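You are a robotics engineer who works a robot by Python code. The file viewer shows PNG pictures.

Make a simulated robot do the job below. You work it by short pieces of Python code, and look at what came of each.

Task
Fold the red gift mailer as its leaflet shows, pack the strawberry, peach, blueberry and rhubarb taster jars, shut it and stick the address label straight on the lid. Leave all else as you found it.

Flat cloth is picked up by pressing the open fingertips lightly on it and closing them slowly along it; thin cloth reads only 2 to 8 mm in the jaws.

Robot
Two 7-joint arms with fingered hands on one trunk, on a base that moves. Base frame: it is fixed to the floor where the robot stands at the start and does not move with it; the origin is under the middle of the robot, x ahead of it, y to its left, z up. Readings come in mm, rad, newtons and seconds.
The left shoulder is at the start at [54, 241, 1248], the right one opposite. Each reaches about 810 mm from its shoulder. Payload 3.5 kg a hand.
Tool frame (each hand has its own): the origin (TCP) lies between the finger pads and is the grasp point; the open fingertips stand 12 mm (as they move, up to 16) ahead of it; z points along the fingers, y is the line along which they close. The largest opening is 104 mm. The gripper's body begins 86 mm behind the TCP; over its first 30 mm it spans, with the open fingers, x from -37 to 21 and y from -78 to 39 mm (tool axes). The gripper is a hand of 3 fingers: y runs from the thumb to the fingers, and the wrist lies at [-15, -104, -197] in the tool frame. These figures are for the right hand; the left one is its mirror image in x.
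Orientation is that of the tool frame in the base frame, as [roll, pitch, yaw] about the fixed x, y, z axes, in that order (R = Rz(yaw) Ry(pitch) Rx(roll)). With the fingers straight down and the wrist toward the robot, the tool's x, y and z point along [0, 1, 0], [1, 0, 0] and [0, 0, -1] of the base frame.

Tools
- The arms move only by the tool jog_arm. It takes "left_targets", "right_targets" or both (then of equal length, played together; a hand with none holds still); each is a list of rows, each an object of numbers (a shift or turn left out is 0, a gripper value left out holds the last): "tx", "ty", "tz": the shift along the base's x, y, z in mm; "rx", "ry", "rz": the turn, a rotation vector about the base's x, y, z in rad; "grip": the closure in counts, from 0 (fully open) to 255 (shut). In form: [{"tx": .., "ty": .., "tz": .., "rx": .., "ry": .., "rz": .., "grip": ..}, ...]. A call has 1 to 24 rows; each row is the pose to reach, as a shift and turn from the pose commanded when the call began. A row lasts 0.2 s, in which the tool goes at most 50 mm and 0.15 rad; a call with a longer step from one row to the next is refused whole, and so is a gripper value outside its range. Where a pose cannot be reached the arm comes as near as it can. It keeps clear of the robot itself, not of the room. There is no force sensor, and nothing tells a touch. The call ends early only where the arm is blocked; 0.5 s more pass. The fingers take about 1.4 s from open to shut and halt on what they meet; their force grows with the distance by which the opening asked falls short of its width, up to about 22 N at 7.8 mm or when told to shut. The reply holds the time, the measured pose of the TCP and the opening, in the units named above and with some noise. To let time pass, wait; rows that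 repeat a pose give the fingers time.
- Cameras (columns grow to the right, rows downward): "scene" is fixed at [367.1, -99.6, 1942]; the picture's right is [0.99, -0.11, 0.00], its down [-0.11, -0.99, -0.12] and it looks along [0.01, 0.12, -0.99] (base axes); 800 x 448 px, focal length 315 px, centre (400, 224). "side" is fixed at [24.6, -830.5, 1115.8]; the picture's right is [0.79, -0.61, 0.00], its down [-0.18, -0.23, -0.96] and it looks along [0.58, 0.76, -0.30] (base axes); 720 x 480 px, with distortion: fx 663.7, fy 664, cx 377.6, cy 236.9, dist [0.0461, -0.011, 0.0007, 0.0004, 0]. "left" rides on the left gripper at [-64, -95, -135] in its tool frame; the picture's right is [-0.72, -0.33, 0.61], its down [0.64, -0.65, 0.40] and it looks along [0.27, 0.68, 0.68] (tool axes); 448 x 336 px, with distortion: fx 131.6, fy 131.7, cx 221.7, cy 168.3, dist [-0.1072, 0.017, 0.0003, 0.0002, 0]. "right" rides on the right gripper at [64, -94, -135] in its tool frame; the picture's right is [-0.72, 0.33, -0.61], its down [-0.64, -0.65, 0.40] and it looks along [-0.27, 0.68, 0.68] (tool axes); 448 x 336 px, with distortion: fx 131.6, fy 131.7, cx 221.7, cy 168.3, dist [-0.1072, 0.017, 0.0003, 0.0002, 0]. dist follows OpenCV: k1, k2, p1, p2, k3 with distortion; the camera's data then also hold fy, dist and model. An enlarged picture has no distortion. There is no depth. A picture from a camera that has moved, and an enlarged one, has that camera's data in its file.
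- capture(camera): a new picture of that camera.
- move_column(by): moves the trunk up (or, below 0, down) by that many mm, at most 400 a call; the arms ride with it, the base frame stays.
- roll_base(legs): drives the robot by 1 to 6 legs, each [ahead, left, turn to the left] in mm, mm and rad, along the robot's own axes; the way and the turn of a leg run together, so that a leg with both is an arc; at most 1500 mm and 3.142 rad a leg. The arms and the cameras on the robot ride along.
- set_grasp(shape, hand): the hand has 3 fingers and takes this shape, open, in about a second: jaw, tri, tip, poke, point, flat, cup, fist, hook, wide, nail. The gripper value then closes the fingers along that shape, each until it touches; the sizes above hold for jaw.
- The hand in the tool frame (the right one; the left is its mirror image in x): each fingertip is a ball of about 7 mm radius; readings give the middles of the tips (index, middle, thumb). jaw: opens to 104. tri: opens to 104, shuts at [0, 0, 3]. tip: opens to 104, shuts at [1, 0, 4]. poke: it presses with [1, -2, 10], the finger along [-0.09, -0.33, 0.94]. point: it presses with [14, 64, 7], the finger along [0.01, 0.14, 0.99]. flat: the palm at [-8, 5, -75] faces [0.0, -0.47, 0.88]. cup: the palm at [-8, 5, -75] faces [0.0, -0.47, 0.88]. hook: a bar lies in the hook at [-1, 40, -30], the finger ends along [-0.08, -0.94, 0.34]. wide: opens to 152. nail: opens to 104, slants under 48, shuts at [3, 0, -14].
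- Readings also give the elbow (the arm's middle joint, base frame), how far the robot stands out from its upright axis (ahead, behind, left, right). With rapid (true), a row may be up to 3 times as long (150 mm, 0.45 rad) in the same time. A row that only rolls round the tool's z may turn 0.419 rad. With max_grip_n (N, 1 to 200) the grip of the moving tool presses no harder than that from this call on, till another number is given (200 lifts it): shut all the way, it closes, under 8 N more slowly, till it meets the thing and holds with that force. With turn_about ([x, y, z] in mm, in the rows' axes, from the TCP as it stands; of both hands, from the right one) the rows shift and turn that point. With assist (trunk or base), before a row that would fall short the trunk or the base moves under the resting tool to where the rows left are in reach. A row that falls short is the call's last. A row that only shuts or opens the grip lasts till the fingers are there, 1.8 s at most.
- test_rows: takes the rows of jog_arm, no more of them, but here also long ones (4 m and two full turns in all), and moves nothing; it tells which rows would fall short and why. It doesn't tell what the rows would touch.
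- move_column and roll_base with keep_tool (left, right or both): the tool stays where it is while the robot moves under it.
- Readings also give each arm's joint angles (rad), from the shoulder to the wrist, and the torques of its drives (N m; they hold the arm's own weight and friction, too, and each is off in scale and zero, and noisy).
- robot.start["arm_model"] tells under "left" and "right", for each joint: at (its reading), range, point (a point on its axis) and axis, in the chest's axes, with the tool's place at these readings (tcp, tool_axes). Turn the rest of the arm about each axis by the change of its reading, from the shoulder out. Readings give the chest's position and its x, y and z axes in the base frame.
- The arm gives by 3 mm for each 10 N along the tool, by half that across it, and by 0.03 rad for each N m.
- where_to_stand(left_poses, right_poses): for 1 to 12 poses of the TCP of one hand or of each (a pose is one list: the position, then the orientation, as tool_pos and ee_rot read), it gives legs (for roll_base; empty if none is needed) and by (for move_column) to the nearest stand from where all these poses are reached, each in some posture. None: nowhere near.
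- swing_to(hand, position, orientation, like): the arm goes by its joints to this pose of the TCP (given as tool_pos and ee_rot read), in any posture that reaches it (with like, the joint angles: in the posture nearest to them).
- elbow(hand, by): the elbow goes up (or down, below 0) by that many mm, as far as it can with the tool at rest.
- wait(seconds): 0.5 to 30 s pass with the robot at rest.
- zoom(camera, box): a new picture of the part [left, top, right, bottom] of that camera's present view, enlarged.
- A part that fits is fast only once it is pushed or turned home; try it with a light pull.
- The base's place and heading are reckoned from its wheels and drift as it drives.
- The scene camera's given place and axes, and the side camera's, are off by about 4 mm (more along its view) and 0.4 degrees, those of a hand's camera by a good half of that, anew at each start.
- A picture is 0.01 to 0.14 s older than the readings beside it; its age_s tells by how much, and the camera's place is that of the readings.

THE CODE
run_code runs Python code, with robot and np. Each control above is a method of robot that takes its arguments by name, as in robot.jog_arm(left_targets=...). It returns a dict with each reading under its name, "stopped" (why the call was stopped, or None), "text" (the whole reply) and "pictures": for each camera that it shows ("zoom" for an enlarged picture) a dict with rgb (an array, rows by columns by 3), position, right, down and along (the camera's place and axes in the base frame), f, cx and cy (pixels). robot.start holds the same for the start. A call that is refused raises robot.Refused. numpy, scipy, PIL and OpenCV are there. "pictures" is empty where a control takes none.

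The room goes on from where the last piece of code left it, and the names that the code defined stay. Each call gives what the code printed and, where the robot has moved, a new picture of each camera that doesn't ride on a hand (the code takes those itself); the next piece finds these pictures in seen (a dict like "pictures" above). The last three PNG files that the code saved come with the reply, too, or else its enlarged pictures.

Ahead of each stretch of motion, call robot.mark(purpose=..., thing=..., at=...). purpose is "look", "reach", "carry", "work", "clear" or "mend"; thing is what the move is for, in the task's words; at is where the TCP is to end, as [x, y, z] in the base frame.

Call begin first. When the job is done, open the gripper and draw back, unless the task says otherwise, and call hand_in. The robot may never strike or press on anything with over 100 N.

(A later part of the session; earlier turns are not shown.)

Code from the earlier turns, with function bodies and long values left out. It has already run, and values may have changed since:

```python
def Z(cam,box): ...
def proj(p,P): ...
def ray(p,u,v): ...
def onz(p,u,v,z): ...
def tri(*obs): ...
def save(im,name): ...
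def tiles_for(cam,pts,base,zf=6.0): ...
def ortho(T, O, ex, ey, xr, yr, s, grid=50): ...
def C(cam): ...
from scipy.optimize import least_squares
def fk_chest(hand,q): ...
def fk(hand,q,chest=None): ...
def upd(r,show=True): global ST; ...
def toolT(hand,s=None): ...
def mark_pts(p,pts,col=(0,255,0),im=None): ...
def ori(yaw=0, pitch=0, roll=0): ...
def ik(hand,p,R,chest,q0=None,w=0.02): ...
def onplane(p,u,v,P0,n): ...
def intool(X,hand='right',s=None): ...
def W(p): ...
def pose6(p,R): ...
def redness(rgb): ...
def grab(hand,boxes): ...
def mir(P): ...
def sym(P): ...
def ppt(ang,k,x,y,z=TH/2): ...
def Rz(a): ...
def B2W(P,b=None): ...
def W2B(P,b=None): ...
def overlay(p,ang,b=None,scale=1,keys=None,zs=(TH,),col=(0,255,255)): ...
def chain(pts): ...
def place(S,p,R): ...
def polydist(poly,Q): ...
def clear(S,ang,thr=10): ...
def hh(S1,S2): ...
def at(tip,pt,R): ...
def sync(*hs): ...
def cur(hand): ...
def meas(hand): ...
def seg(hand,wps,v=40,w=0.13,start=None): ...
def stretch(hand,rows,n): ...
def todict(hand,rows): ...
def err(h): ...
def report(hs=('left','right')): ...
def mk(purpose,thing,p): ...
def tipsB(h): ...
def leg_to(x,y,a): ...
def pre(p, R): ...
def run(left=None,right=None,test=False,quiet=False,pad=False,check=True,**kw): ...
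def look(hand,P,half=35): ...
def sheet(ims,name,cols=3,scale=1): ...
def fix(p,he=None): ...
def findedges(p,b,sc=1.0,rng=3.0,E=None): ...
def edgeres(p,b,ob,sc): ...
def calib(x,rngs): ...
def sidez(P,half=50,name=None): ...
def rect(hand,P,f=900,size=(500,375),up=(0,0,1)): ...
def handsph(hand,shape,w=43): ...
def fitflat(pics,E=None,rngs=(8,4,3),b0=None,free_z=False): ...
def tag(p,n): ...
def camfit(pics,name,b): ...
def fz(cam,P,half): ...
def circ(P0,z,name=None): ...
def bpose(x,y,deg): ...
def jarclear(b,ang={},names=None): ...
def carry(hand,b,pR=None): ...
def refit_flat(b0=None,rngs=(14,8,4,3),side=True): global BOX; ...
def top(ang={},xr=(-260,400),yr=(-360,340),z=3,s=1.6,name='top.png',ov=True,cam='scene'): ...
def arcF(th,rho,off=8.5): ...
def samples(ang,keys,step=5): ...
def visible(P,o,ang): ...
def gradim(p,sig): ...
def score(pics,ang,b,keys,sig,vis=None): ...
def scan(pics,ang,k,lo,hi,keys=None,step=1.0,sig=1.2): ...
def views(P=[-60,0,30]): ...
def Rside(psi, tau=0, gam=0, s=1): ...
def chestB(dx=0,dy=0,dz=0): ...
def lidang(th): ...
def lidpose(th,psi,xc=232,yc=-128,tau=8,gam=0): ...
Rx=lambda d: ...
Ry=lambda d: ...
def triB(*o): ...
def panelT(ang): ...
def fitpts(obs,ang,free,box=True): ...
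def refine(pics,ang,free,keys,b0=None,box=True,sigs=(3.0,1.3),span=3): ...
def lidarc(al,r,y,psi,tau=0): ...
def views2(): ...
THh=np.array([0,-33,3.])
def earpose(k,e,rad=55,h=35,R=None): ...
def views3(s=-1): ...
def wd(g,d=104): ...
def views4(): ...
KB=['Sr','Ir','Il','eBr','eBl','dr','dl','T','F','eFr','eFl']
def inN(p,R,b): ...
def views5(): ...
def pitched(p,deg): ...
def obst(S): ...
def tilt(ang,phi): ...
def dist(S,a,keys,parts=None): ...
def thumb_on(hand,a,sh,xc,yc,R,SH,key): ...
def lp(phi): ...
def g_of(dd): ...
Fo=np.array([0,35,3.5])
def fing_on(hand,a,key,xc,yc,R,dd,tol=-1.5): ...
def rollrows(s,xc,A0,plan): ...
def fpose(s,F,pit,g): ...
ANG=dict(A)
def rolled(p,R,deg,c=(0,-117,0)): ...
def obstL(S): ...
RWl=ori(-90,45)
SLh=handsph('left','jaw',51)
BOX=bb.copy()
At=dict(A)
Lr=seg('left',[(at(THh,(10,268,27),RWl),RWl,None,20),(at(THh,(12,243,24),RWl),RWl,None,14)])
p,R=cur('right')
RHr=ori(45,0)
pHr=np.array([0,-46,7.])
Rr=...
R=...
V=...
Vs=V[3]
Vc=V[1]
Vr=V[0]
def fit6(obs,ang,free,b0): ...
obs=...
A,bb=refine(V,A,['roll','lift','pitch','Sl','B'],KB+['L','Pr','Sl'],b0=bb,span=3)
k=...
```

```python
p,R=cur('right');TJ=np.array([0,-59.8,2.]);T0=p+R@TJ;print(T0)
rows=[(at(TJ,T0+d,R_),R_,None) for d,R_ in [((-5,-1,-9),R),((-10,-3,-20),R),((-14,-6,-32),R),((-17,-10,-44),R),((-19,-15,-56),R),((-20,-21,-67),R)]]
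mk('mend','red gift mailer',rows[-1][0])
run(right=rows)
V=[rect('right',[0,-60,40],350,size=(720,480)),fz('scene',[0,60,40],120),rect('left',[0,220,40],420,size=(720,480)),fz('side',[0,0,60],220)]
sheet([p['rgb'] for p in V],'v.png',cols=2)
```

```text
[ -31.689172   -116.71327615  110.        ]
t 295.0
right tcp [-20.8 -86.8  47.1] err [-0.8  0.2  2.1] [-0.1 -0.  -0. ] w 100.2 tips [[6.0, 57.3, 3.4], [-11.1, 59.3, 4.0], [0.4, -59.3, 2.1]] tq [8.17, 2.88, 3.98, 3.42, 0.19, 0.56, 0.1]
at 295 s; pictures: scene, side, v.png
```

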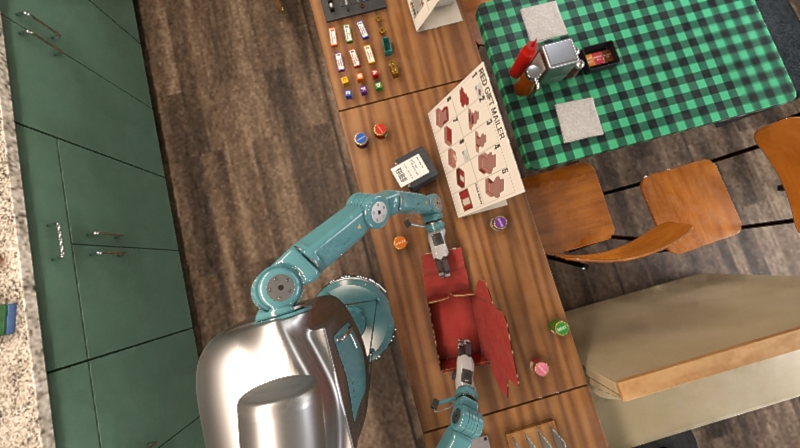

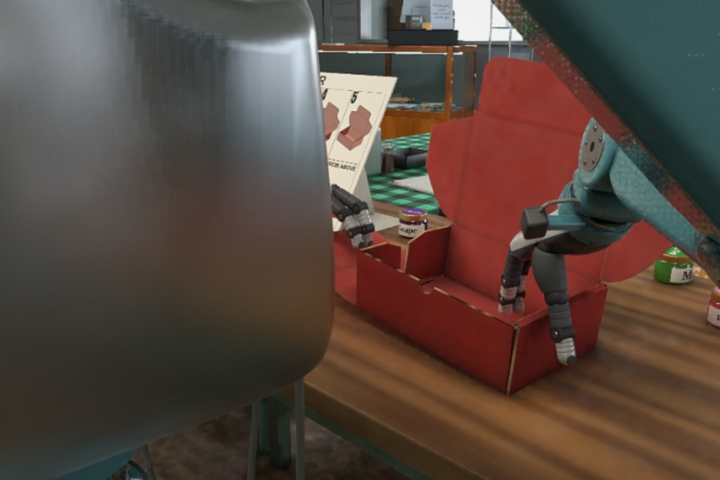

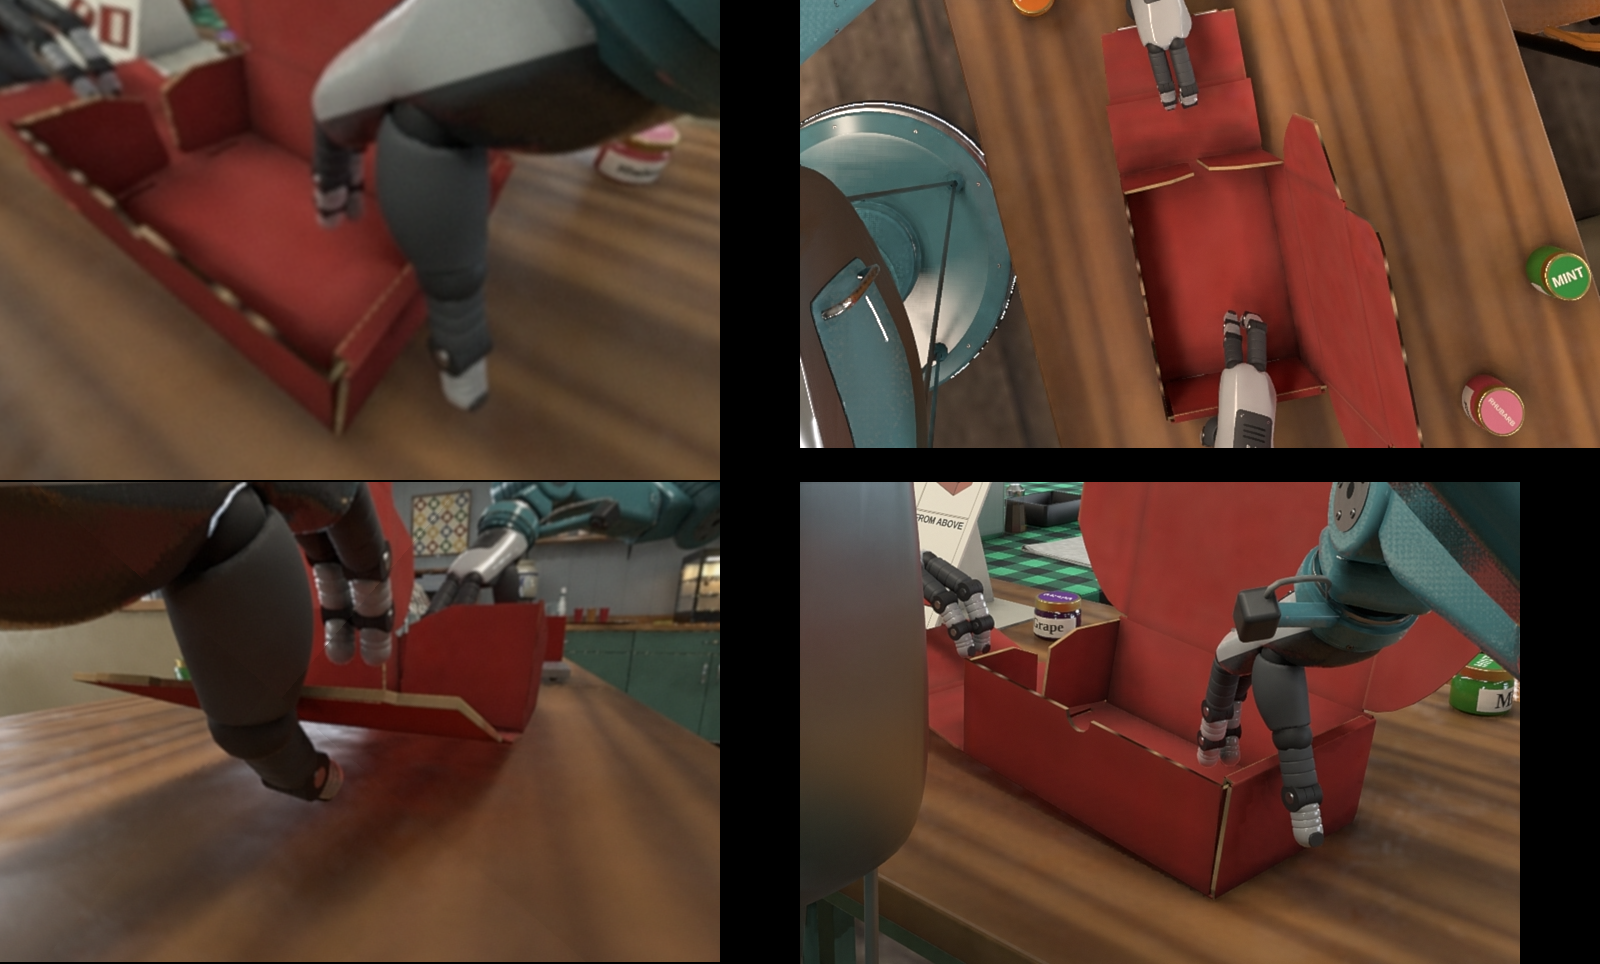

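```python
Vr,Vc,Vl,Vs=V
obs=[(Vs,'F',(-152,-112.5),(1226-800,783-482)),(Vs,'F',(-76.5,-112.5),(1213-800,897-482)),(Vs,'F',(-152,112.5),(964-800,657-482)),(Vs,'Sr',(77.7,-115.5),(1356-800,818-482)),(Vs,'B',(152,112.5),(1119-800,618-482)),
     (Vc,'F',(-152,112.5),(1124-800,192)),(Vc,'F',(-152,-112.5),(1168-800,417)),(Vc,'B',(152,-112.5),(1325-800,387)),(Vc,'B',(152,112.5),(1283-800,162)),
     (Vr,'F',(-76.5,-112.5),(338,433)),(Vr,'F',(-152,-112.5),(337,368))]
A,bb=fit6(obs,dict(ANG,pitch=4,lift=8,roll=4,Sl=8),['pitch','lift','roll'],BOX)
A,bb=refine(V,A,['roll','lift','pitch','Sl','Pl','B','F'],KB+['L','Pr','Sl'],b0=bb,span=3)
sheet([overlay(p,A,bb) for p in V],'v.png',cols=2)
for k,xy in [('floor',(-76.5,-115.5)),('floor',(76.5,-115.5)),('floor',(76.5,115.5)),('floor',(-76.5,115.5)),('Il',(70.6,271)),('Il',(0,271)),('Il',(-70.6,271))]:
    print(k,xy,ppt(A,k,*xy,0).round(1))
print(W2B(B2W(tipsB('right')),bb).round(1),W2B(B2W(tipsB('left')),bb).round(1))
```

```text
{'pitch': -0.6, 'lift': 10.5, 'roll': 4.8} move [1.9 9.2 0. ] -4.5 res [ 2. -1.  1. -3.  3.  2. -2.  1.  0.  1.  0.  2.  3.  3.  7. -2.  0. -2. -2. -3. -3.  4.]
{'roll': 5.1, 'lift': 9.7, 'pitch': -0.4, 'Sl': 7.7, 'Pl': 3.8, 'B': 86.5, 'F': 87.5} move [ 1.1 10.1  0. ] -5.4 score 1351
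floor (-76.5, -115.5) [ -76.5 -115.    -0.5]
floor (76.5, -115.5) [  76.5 -115.    -1.5]
floor (76.5, 115.5) [ 76.5 115.1  19. ]
floor (-76.5, 115.5) [-76.5 115.   19.9]
Il (70.6, 271) [ 70.8 265.7  58.6]
Il (0, 271) [  0.2 265.7  59.1]
Il (-70.6, 271) [-70.4 265.6  59.5]
[[   7.7  -44.7   43.6]
 [  23.9  -50.5   43. ]
 [ -39.5 -151.4   45.1]] [[-13.9 183.   71.4]
 [  2.7 184.6  71.8]
 [-12.3 230.5  26. ]]
at 295 s; pictures: v.png
```

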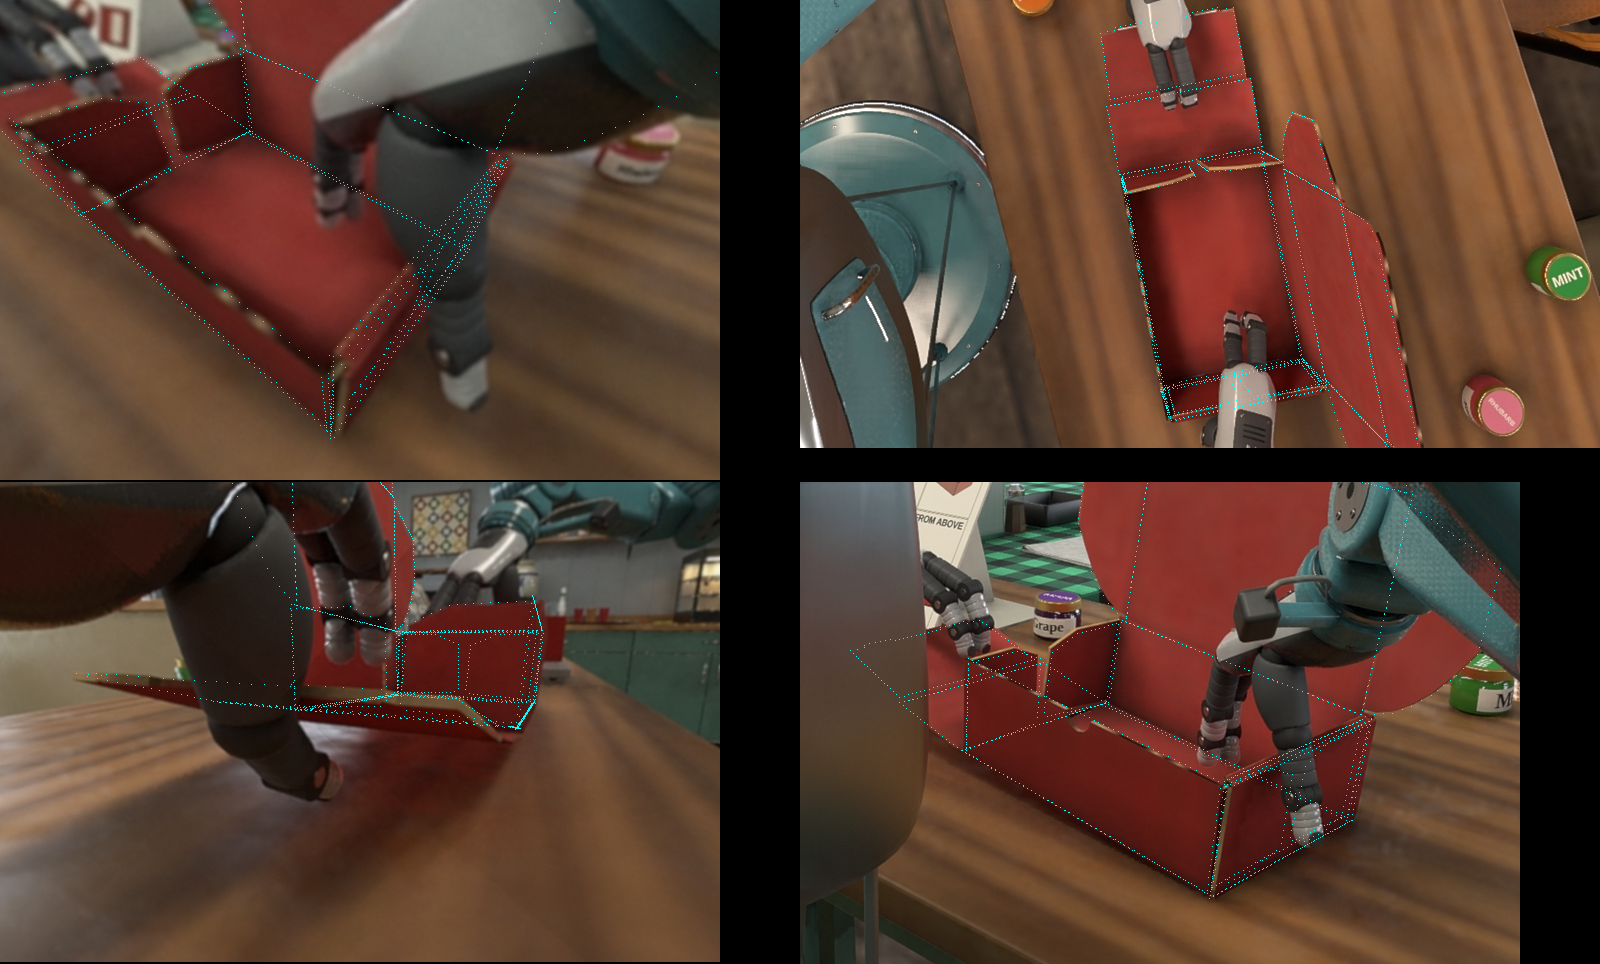

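```python
BOX=bb.copy();ANG.update(B=86.3,F=87.3)
Rh=ori(80,-2.5)
rows=seg('right',[(at(TJ,(-24,-151,30),ori(72,-1)),ori(72,-1),None,16),(at(TJ,(-12,-150,17),Rh),Rh,None,14),(at(TJ,(-12,-149,7.5),Rh),Rh,None,6)],w=0.145)
print([(p.round(1)) for p,R,g in rows])
mk('reach','red gift mailer, floor',rows[-1][0])
run(right=rows)
print(tipsB('right').round(1))
V=[rect('right',[0,20,40],350,size=(720,480)),fz('scene',[0,60,40],120),rect('left',[0,200,40],380,size=(720,480)),fz('side',[0,0,60],220)]
A,bb=refine(V,dict(ANG,Sl=17,Pl=5,Il=4,roll=0,lift=0,pitch=0),['roll','lift','pitch','Sl','Pl','Il'],KB+['L','Pr','Sl'],span=3)
sheet([overlay(p,A,bb) for p in V],'v.png',cols=2)
print(W2B(B2W(tipsB('left')),bb).round(1),ppt(A,'Il',0,271,0).round(1))
```

```text
[array([ -8.7, -96.4,  38. ]), array([ -5.5, -94.1,  31. ]), array([ -3.6, -92.6,  23.7]), array([ -1.6, -91.1,  16.4]), array([ -1.6, -90.6,  11.6]), array([ -1.6, -90.1,   6.9])]
t 296.7
right tcp [ -1.4 -90.4  15.4] err [ 0.3 -0.3  8.5] [ 0.8 -0.5 -0.1] w 98.5 tips [[6.0, 57.3, 3.4], [-10.4, 58.4, 4.0], [0.6, -60.2, 0.5]] tq [6.0, 1.99, 0.88, 0.96, -0.11, -0.01, 0.0]
[[   2.8  -33.1   10.3]
 [  19.2  -34.9    9.8]
 [ -12.5 -149.5   16.6]]
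{'roll': -0.3, 'lift': -0.5, 'pitch': -0.3, 'Sl': 17.0, 'Pl': 4.2, 'Il': 6.8} move [1.5 1.9 0. ] 0.1 score 1341
[[-14.9 181.5  72.3]
 [  1.7 183.1  72.7]
 [-12.5 228.4  25.5]] [  0.3 259.7  56.7]
at 297 s; pictures: scene, side, v.png
```

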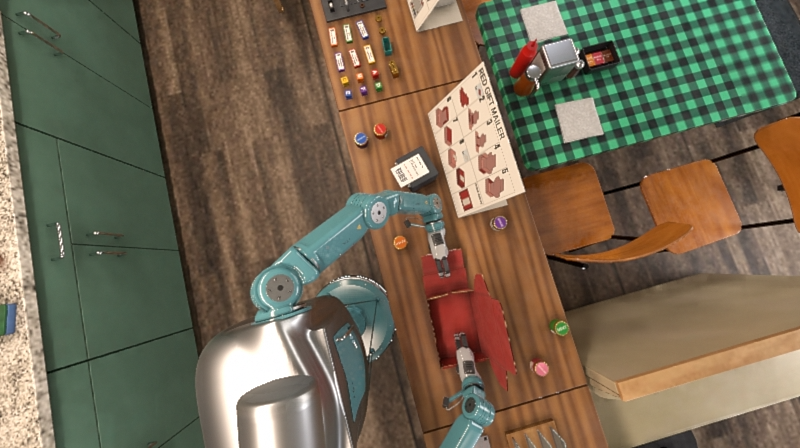

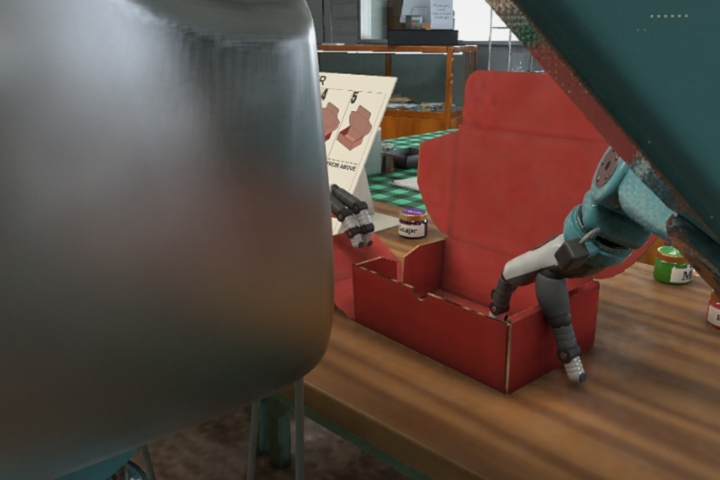

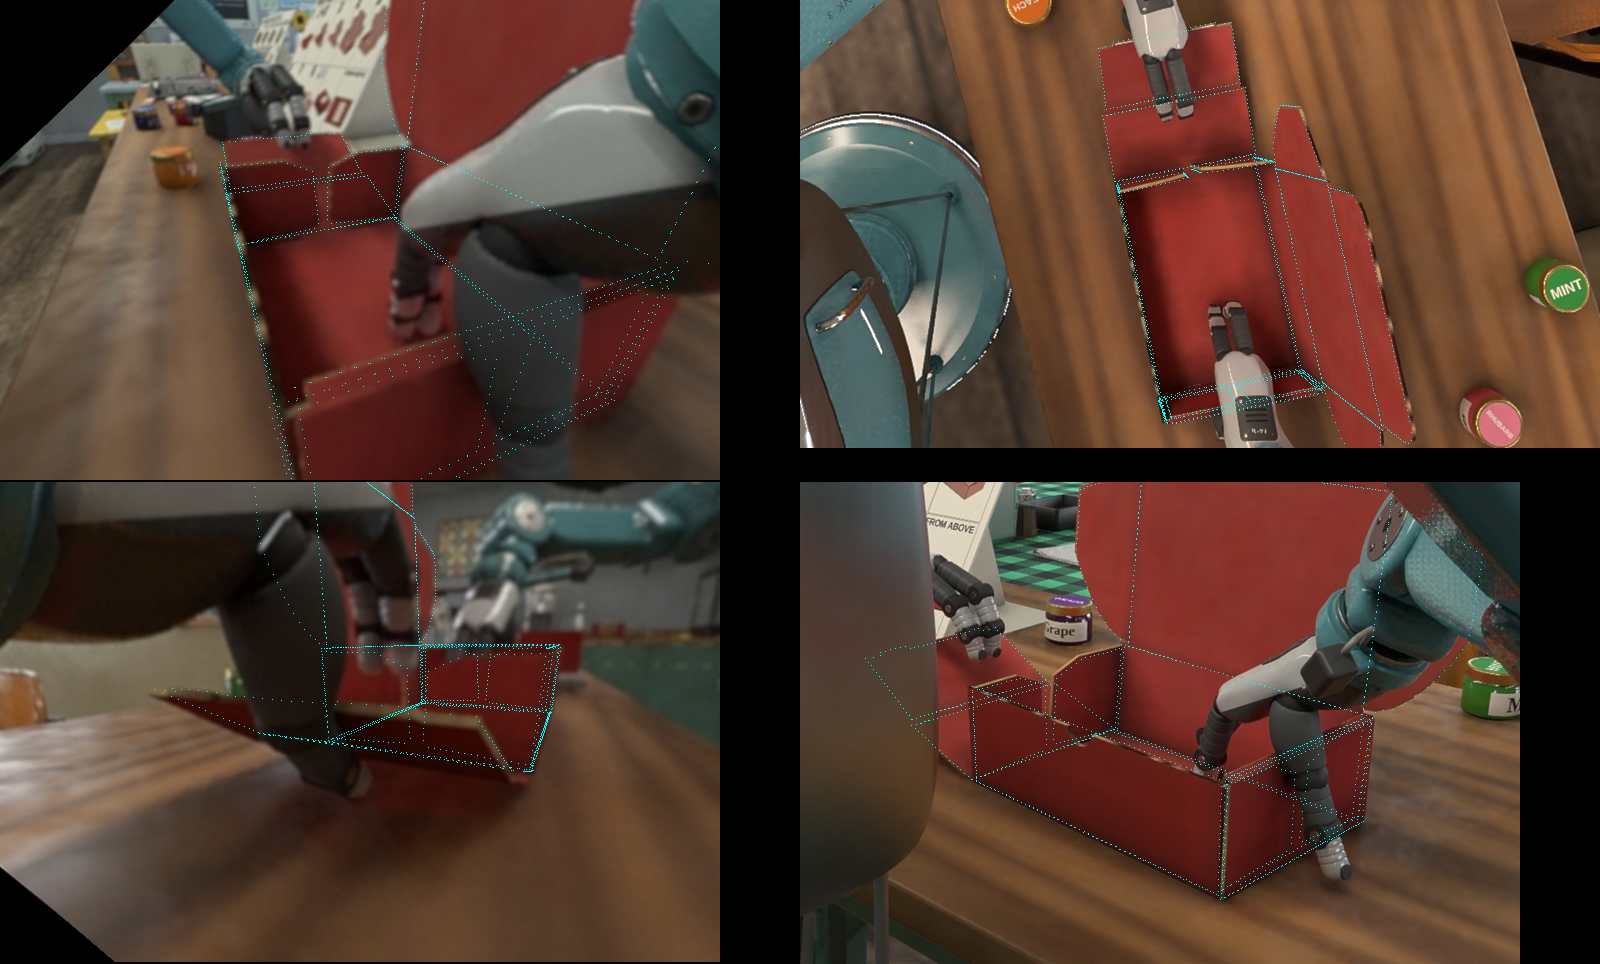

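```python
BOX=bb.copy();Aw=dict(ANG,roll=0,lift=0,pitch=0)
print('model gap now',dist(place(SLh,*meas('left')),dict(Aw,Sl=A['Sl'],Pl=A['Pl'],Il=A['Il']),['Il'],['thumb']))
SHr=place(handsph('right','jaw',104),*cur('right'))
L1=[]
for al,pp,yw,pt,xc,yc in [(25,8,-86,47,-11,235),(34,9,-87,49,-10,240),(43,9,-88,50,-8,243),(52,9,-89,50,-6,245),(61,10,-90,50,-5,245),(70,10,-90,50,-4,245),(79,11,-90,50,-3,245),(87,11,-90,50,-2,245)]:
    a=dict(Aw,Sl=al,Pl=pp,Il=pp);R=ori(yw,pt);p,g=thumb_on('left',a,np.zeros(3),xc,yc,R,SLh,'Il');p=p+(ppt(a,'Il',0,0,1.5)-ppt(a,'Il',0,0,0))
    L1.append((p,R,None));S=place(SLh,p,R);print(al,g,p.round(),[c for c in clear(S,a,8) if c[:2]!=('thumb','Il')],hh(S,SHr),obstL(S))
a44=dict(Aw,Sl=45,Pl=1.5,Il=0.5);L2=[]
for al,pp,yc,gp in [(76,8,245,6),(66,6,246,7),(56,3,249,7),(46,1,254,9)]:
    a=dict(Aw,Sl=al,Pl=pp,Il=pp);R=ori(-90,47);L2.append((at(THh,ppt(a,'Il',-2,yc,-gp),R),R,None))
Rq=ori(-90,39)
Fw=lambda y,z:np.array([-1,y,z])-Rq@Fo
L2+=seg('left',[(np.array([-1,205,146])-ori(-90,44)@Fo,ori(-90,44),120,30),(Fw(236,136),Rq,120,30),(Fw(247,114),Rq,120,30),(Fw(242,88),Rq,120,30)],start=L2[-1][:2])
for p,R,g in L2[3:]:
    S=place(handsph('left','jaw',55),p,R);print(p.round(),(p+R@Fo).round(),clear(S,a44,14),clear(S,dict(a44,Sl=56),8),obstL(S))
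run(left=L1+L2,test=True)
```

```text
model gap now -3.0
25 8.0 [-10. 203.  82.] [] (199, 'index', 'index') (50, 'cam', 'peach')
34 8.0 [ -9. 196. 104.] [] (201, 'index', 'index') (63, 'cam', 'peach')
43 8.0 [ -7. 185. 121.] [] (199, 'index', 'index') (75, 'cam', 'peach')
52 8.0 [ -6. 170. 136.] [] (193, 'index', 'index') (88, 'cam', 'peach')
61 8.0 [ -5. 151. 147.] [] (180, 'index', 'body') (99, 'cam', 'peach')
70 8.0 [ -4. 132. 154.] [] (165, 'mid', 'body') (108, 'cam', 'peach')
79 8.0 [ -3. 110. 157.] [] (148, 'mid', 'body') (117, 'cam', 'peach')
87 8.0 [ -2.  92. 158.] [] (133, 'mid', 'body') (123, 'cam', 'peach')
[ -2. 198. 122.] [ -2. 171. 145.] [('thumb', 'Il', 0.4)] [] (92, 'cam', 'peach')
[ -2. 215. 123.] [ -1. 188. 145.] [('thumb', 'Il', 12.5)] [] (100, 'body', 'disp')
[ -1. 233. 124.] [ -1. 205. 146.] [] [('index', 'Il', 6.1), ('mid', 'Il', 6.1)] (98, 'body', 'disp')
[ -1. 249. 120.] [ -1. 220. 141.] [] [] (97, 'body', 'disp')
[ -1. 265. 117.] [ -1. 236. 136.] [] [] (97, 'body', 'disp')
[ -1. 276.  95.] [ -1. 247. 114.] [] [] (73, 'body', 'disp')
[ -1. 271.  69.] [ -1. 242.  88.] [('index', 'Il', 13.5), ('mid', 'Il', 13.5)] [] (50, 'body', 'disp')
every row is in reach
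at 297 s; pictures: scene, side
```

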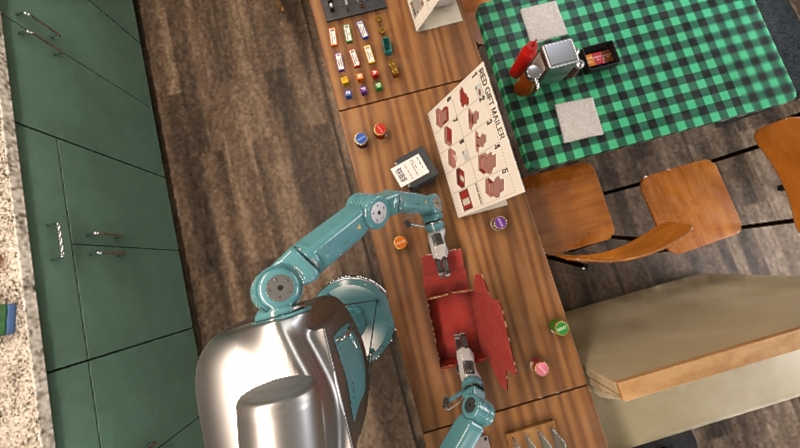

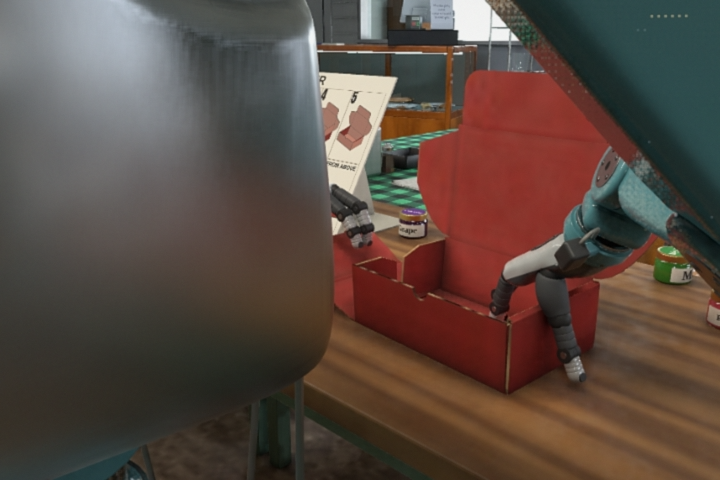

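```python
rows=seg('left',L1,v=24)
mk('work','red gift mailer, left end wall',L1[-1][0])
run(left=rows)
V1=[rect('right',[0,100,60],420,size=(720,480)),fz('scene',[0,40,40],110)]
A,bb=refine(V1,dict(Aw,Sl=86,Pl=11,Il=11,eFl=89,eBl=89),['Sl','Pl','Il'],KB+['L','Pl'])
assert A['Sl']>78 and np.linalg.norm(bb[:2]-BOX[:2])<6
mk('reach','red gift mailer, left inner wall',L2[-1][0])
run(left=L2)
V=[rect('right',[0,120,60],420,size=(720,480)),fz('scene',[0,60,40],120),rect('left',[0,150,60],330,size=(720,480))]
A2,bb=refine(V,a44,['Sl','Pl','Il','F','B','eFl','eBl'],KB+['L','Pl','Sl'],span=4)
sheet([overlay(V1[0],A,bb)]+[overlay(p,A2,bb) for p in V],'v.png',cols=2)
```

```text
t 299.1
left tcp [ -2.3  91.4 159.8] err [-0.3 -0.5  1.7] [ 0.2 -0.1 -0. ] w 50.2 tips [[-6.1, 32.4, 3.9], [10.6, 32.6, 3.6], [-0.6, -33.0, 2.6]] tq [16.9, 0.48, 3.84, 0.66, 1.06, 0.71, 0.0]
{'Sl': 86.2, 'Pl': 15.6, 'Il': 10.8} move [1.8 2.2 0. ] 0.0 score 619
t 301.5
left tcp [ -2.8 273.3  69.6] err [-1.8  1.9  0.9] [-0.2 -0.2 -0. ] w 53.5 tips [[-6.8, 33.8, 4.0], [11.1, 34.2, 3.5], [-0.2, -34.9, 3.0]] tq [16.51, 1.68, 1.62, -2.14, 0.96, 0.53, 0.05]
{'Sl': 51.2, 'Pl': 4.6, 'Il': 1.9, 'F': 88.2, 'B': 85.9, 'eFl': 87.5, 'eBl': 84.0} move [0.9 2.  0. ] -0.1 score 1057
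at 302 s; pictures: scene, side, v.png
```

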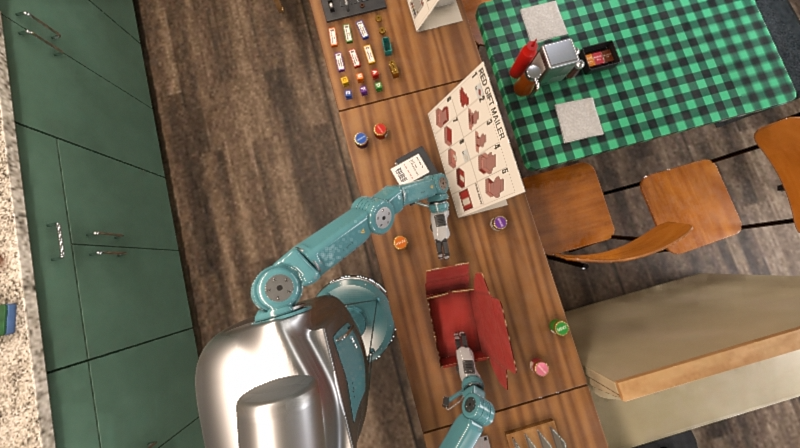

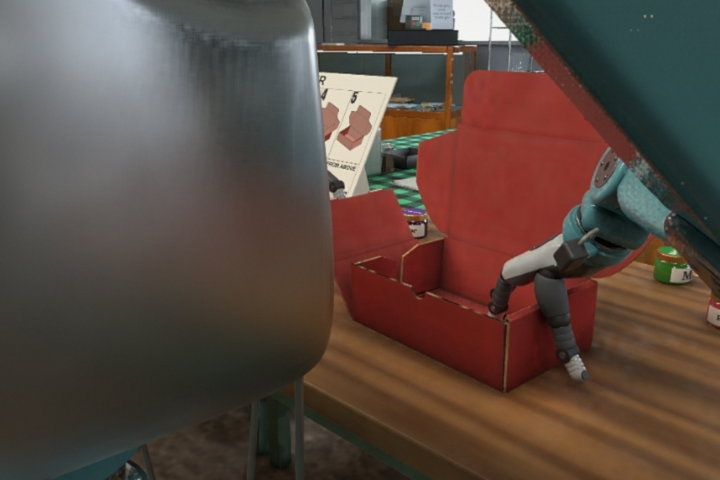

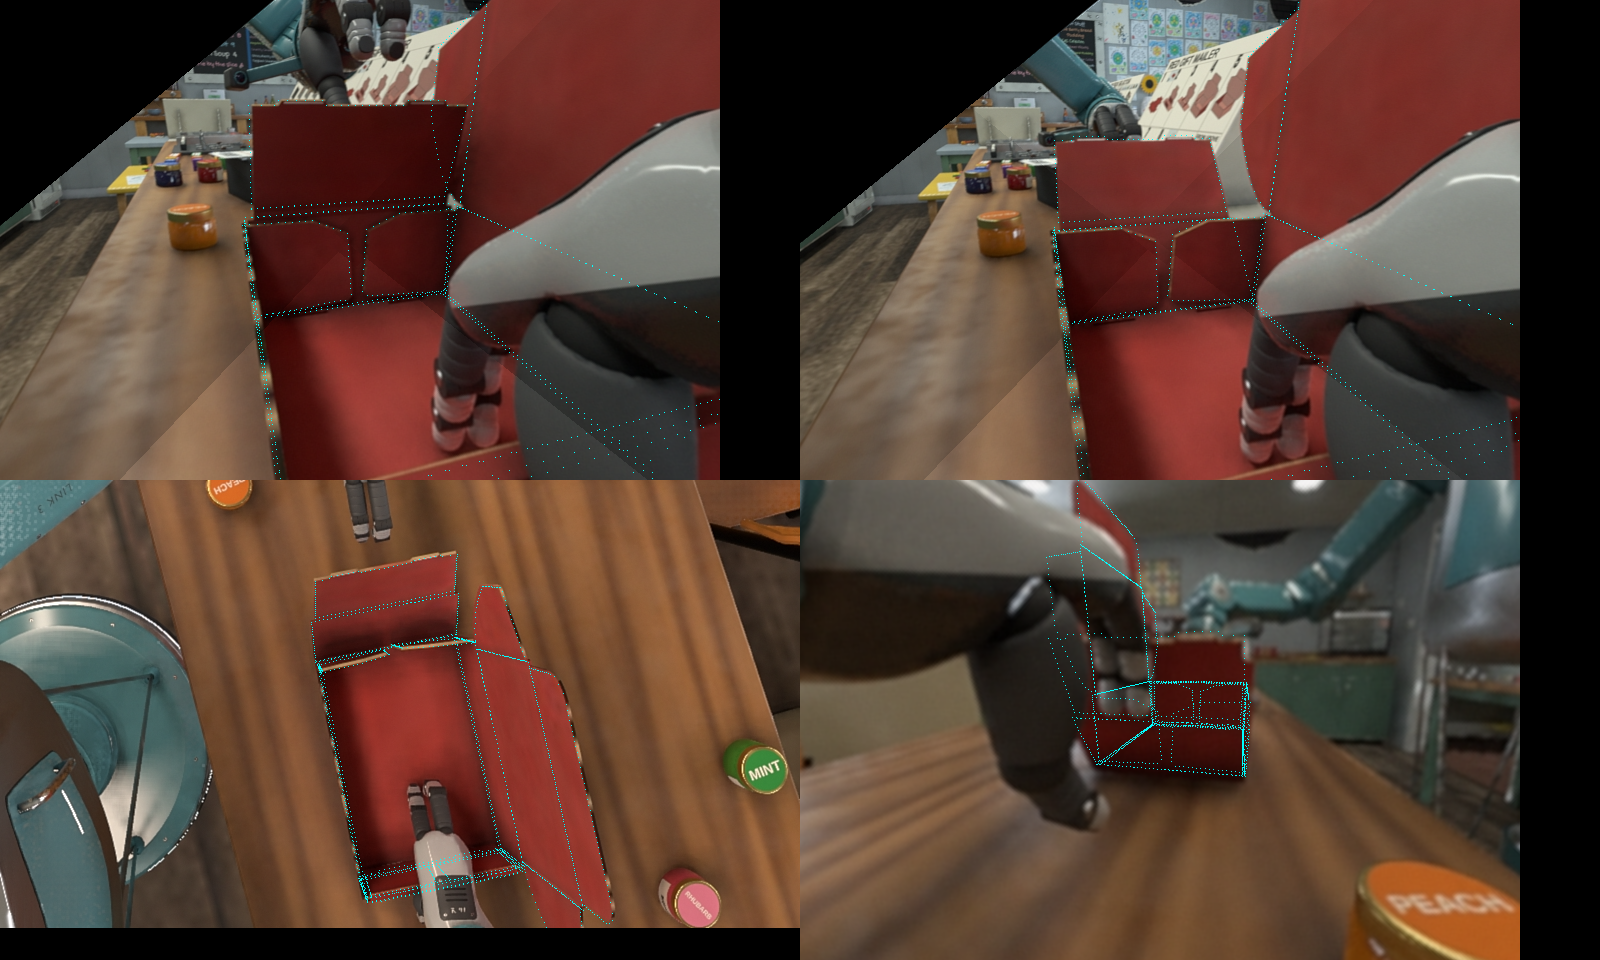

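```python
BOX=bb.copy();Aw.update(F=88,B=86,eFl=89,eBl=89)
def rollrows2(s,xc,A0,plan):
    k='r' if s<0 else 'l';hand='right' if s<0 else 'left';out=[]
    for S_,phi,d,zt,pit,dd in plan:
        a=dict(A0);a.update({'S'+k:S_,'P'+k:phi/2,'I'+k:phi/2})
        if zt is not None:
            F=ppt(a,'I'+k,xc,s*(198+d),-4.5)
            T=ppt(a,'S'+k,xc,s*(115.5+zt),-10);v=F-T;pit=np.degrees(np.arctan2(v[2],-s*v[1]));dd=np.linalg.norm(v)
            R=ori(-s*90,pit);p=F-R@np.array([0,dd/2,3.5])
        else:
            R=ori(-s*90,pit);p,g=fing_on(hand,a,'I'+k,xc,s*(198+d),R,dd,-2.5)
        out.append((p,R,g_of(dd),a,pit,dd))
    return out
PL2=[(51,7,57,None,41,70),(56,16,57,None,43,70),(65,20,57,None,45,70),(74,22,57,None,45,70),(82,24,56,None,45,70),(89,29,56,None,45,70),(90,43,56,None,43,70),(90,58,56,None,38,76),(90,74,56,64,0,0),(90,88,56,58,0,0),(90,101,56,52,0,0),(90,114,56,45,0,0),(90,127,56,38,0,0),(90,140,56,31,0,0),(90,153,56,25,0,0)]
LL=rollrows2(1,0,Aw,PL2)
SHr=place(handsph('right','jaw',104),*cur('right'))
for p,R,g,a,pit,dd in LL:
    S=place(handsph('left','jaw',dd-14.6),p,R);print(a['Sl'],2*a['Pl'],p.round(),round(pit),round(dd),round(g),hh(S,SHr),[c for c in clear(S,a,4) if c[0] not in('index','mid')])
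run(left=[r[:3] for r in LL],test=True)
```

```text
51 7.0 [ -0. 237.  87.] 41 70 120 (232, 'index', 'index') []
56 16.0 [ -0. 214. 101.] 43 70 120 (215, 'index', 'index') []
65 20.0 [ -0. 189. 111.] 45 70 120 (196, 'index', 'index') []
74 22.0 [ -0. 166. 116.] 45 70 120 (178, 'index', 'index') []
82 24.0 [ -0. 145. 117.] 45 70 120 (160, 'index', 'index') []
89 29.0 [ -0. 123. 114.] 45 70 120 (141, 'index', 'index') []
90 43.0 [ -0. 108. 108.] 43 70 120 (124, 'index', 'index') []
90 58.0 [ -0. 101.  99.] 38 76 105 (109, 'index', 'index') [('thumb', 'Sl', 3.9)]
90 74.0 [-0. 95. 88.] 30 78 101 (92, 'index', 'index') [('thumb', 'Sl', 2.2)]
90 88.0 [-0. 92. 78.] 23 78 100 (82, 'index', 'index') [('thumb', 'Sl', 2.2)]
90 101.0 [-0. 92. 68.] 18 76 104 (76, 'index', 'index') [('thumb', 'Sl', 2.2)]
90 114.0 [-0. 92. 58.] 14 73 113 (74, 'index', 'index') [('thumb', 'Sl', 2.1)]
90 127.0 [-0. 95. 49.] 10 67 127 (74, 'index', 'index') [('thumb', 'Sl', 2.1)]
90 140.0 [-0. 98. 40.] 8 59 147 (77, 'index', 'index') [('thumb', 'Sl', 2.1)]
90 153.0 [ -0. 103.  33.] 6 49 171 (84, 'index', 'index') [('thumb', 'Sl', 2.1)]
every row is in reach
at 302 s; pictures: scene, side
```

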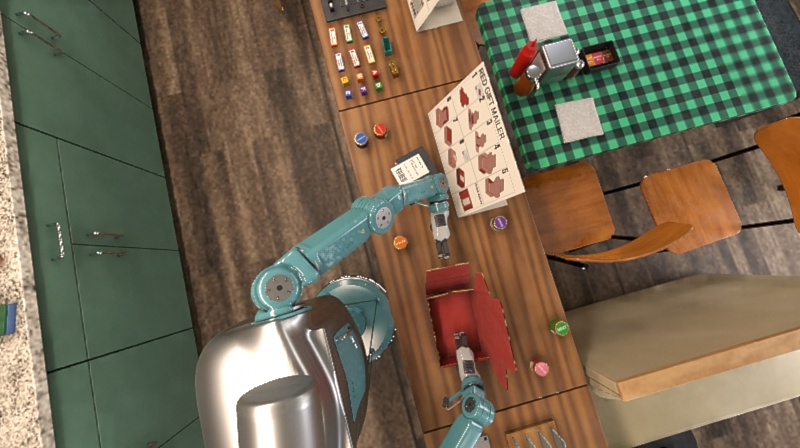

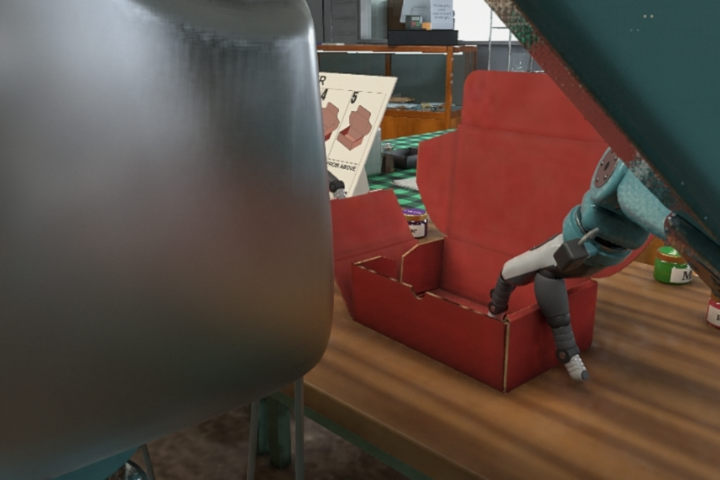

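```python
PL2=[(a,b,c,d,e,77 if f else 0) for a,b,c,d,e,f in PL2]
LL=rollrows2(1,0,Aw,PL2)
G=[102]*11+[113,127,147,171]
rows=seg('left',[(r[0],r[1],g) for r,g in zip(LL[:12],G)],v=30,w=0.145)
mk('work','red gift mailer, left inner wall',rows[-1][0])
run(left=rows)
print(tipsB('left').round(1))
V=[rect('right',[0,90,50],520,size=(720,480)),fz('scene',[0,40,40],90),rect('left',[0,90,50],380,size=(720,480)),fz('side',[0,40,60],170)]
A,bb=refine(V,LL[11][3],['Sl','Pl','Il','F','B'],KB+['L','Pl','Sl'],span=4)
sheet([overlay(p,A,bb) for p in V],'v.png',cols=2)
```

```text
t 304.8
left tcp [-0.2 95.2 59.8] err [-0.2  2.8  1.3] [ 0.1 -0.1  0.1] w 52.5 tips [[-5.7, 32.4, 4.2], [10.9, 34.8, 3.7], [-0.1, -32.1, 3.5]] tq [16.77, -1.68, 3.16, 0.37, 0.65, 0.03, -0.02]
[[ -5.8  62.7  63.2]
 [ 10.8  60.6  64.3]
 [ -0.3 125.6  48.9]]
{'Sl': 92.4, 'Pl': 58.6, 'Il': 55.4, 'F': 87.6, 'B': 86.0} move [0.4 3.2 0. ] 0.2 score 985
at 305 s; pictures: scene, side, v.png
```

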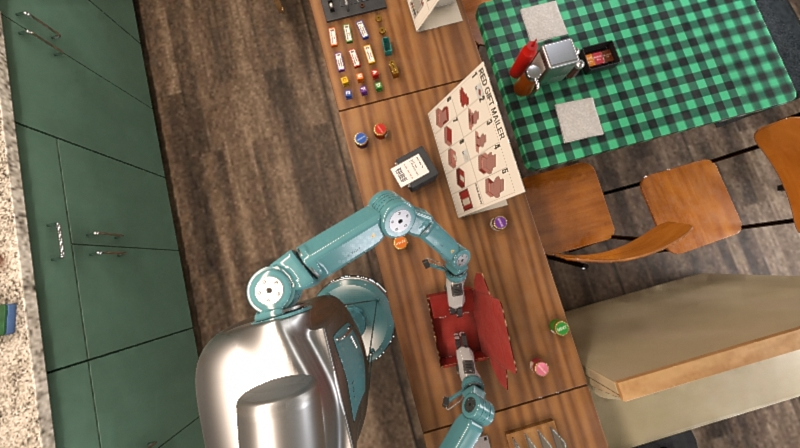

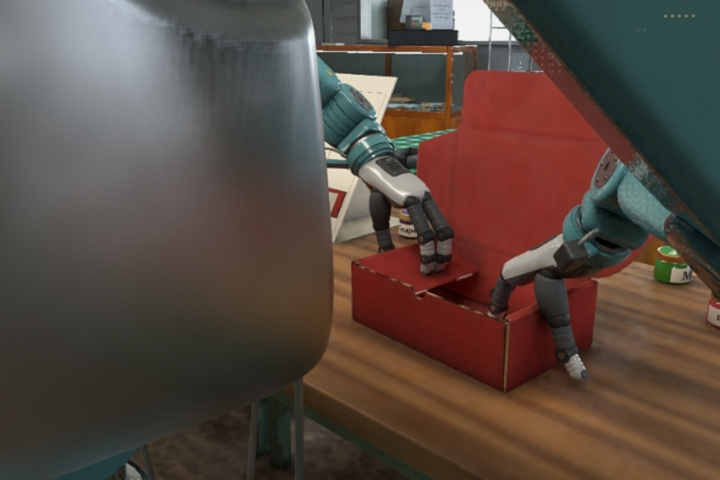

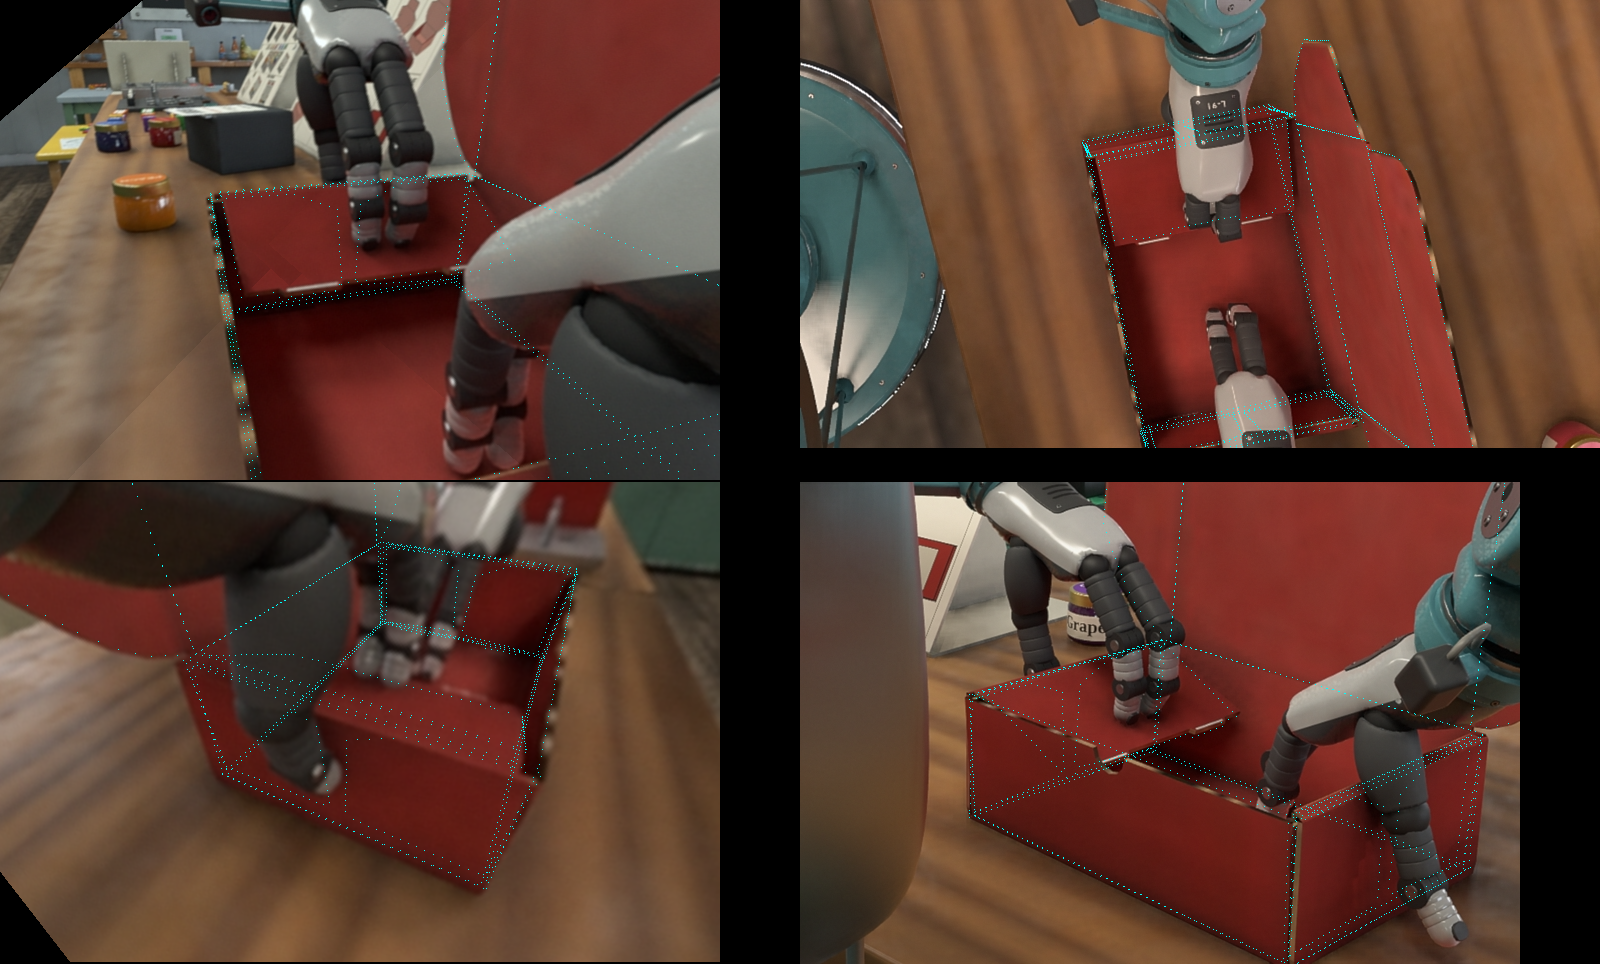

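```python
BOX[:3]=B2W([0.4,2.2,0])
LL=rollrows2(1,0,Aw,PL2)
rows=[(LL[12][0]+[0,0,-1],LL[12][1],123),(LL[13][0]+[0,0,-2],LL[13][1],141),(LL[14][0]+[0,0,-3],LL[14][1],160),fpose(1,(0,84,19),2,172)]
rows=seg('left',rows,v=30,w=0.145)
mk('work','red gift mailer, left inner wall',[0,115,23])
run(left=rows);print(tipsB('left').round(1))
zr=rect('right',[0,100,25],750,size=(800,500))
R=ori(-90,0)
rows=[(np.array([0,110,23.]),R,202),(np.array([0,113,23.]),R,230),(np.array([0,115.5,22.5]),R,255),(np.array([0,115.5,22.5]),R,255)]
assert tipsB('left')[:2,2].max()<32 and tipsB('left')[:2,1].max()<90
run(left=rows);print(tipsB('left').round(1))
z1=rect('right',[-40,108,3],2000,size=(700,450));z3=fz('scene',[0,106,10],33)
sheet([zr['rgb'],rect('right',[0,100,25],750,size=(800,500))['rgb'],z1['rgb'],z3['rgb']],'v.png',cols=2)
```

```text
t 306.2
left tcp [  0.8 110.1  24.1] err [0.8 1.7 2.4] [-0. -0.  0.] w 35.9 tips [[-5.6, 25.3, 2.6], [10.4, 26.5, 4.7], [-0.3, -21.0, 1.9]] tq [17.41, 0.59, 2.44, -1.46, 0.02, -0.1, -0.03]
[[ -4.8  84.7  22.4]
 [ 11.2  83.4  20.3]
 [  0.5 131.   21.4]]
t 307.5
left tcp [ -1.1 113.9  22.9] err [-1.1 -1.6  0.4] [-0.2  0.1  0.1] w 27.7 tips [[-6.4, 21.5, 3.5], [11.1, 22.9, 3.4], [-1.6, -15.1, 0.8]] tq [17.03, 2.53, 1.33, -2.1, -0.5, 0.22, -0.07]
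[[ -7.5  92.3  19.4]
 [ 10.   91.   19.5]
 [ -2.7 129.   22. ]]
at 308 s; pictures: scene, side, v.png
```

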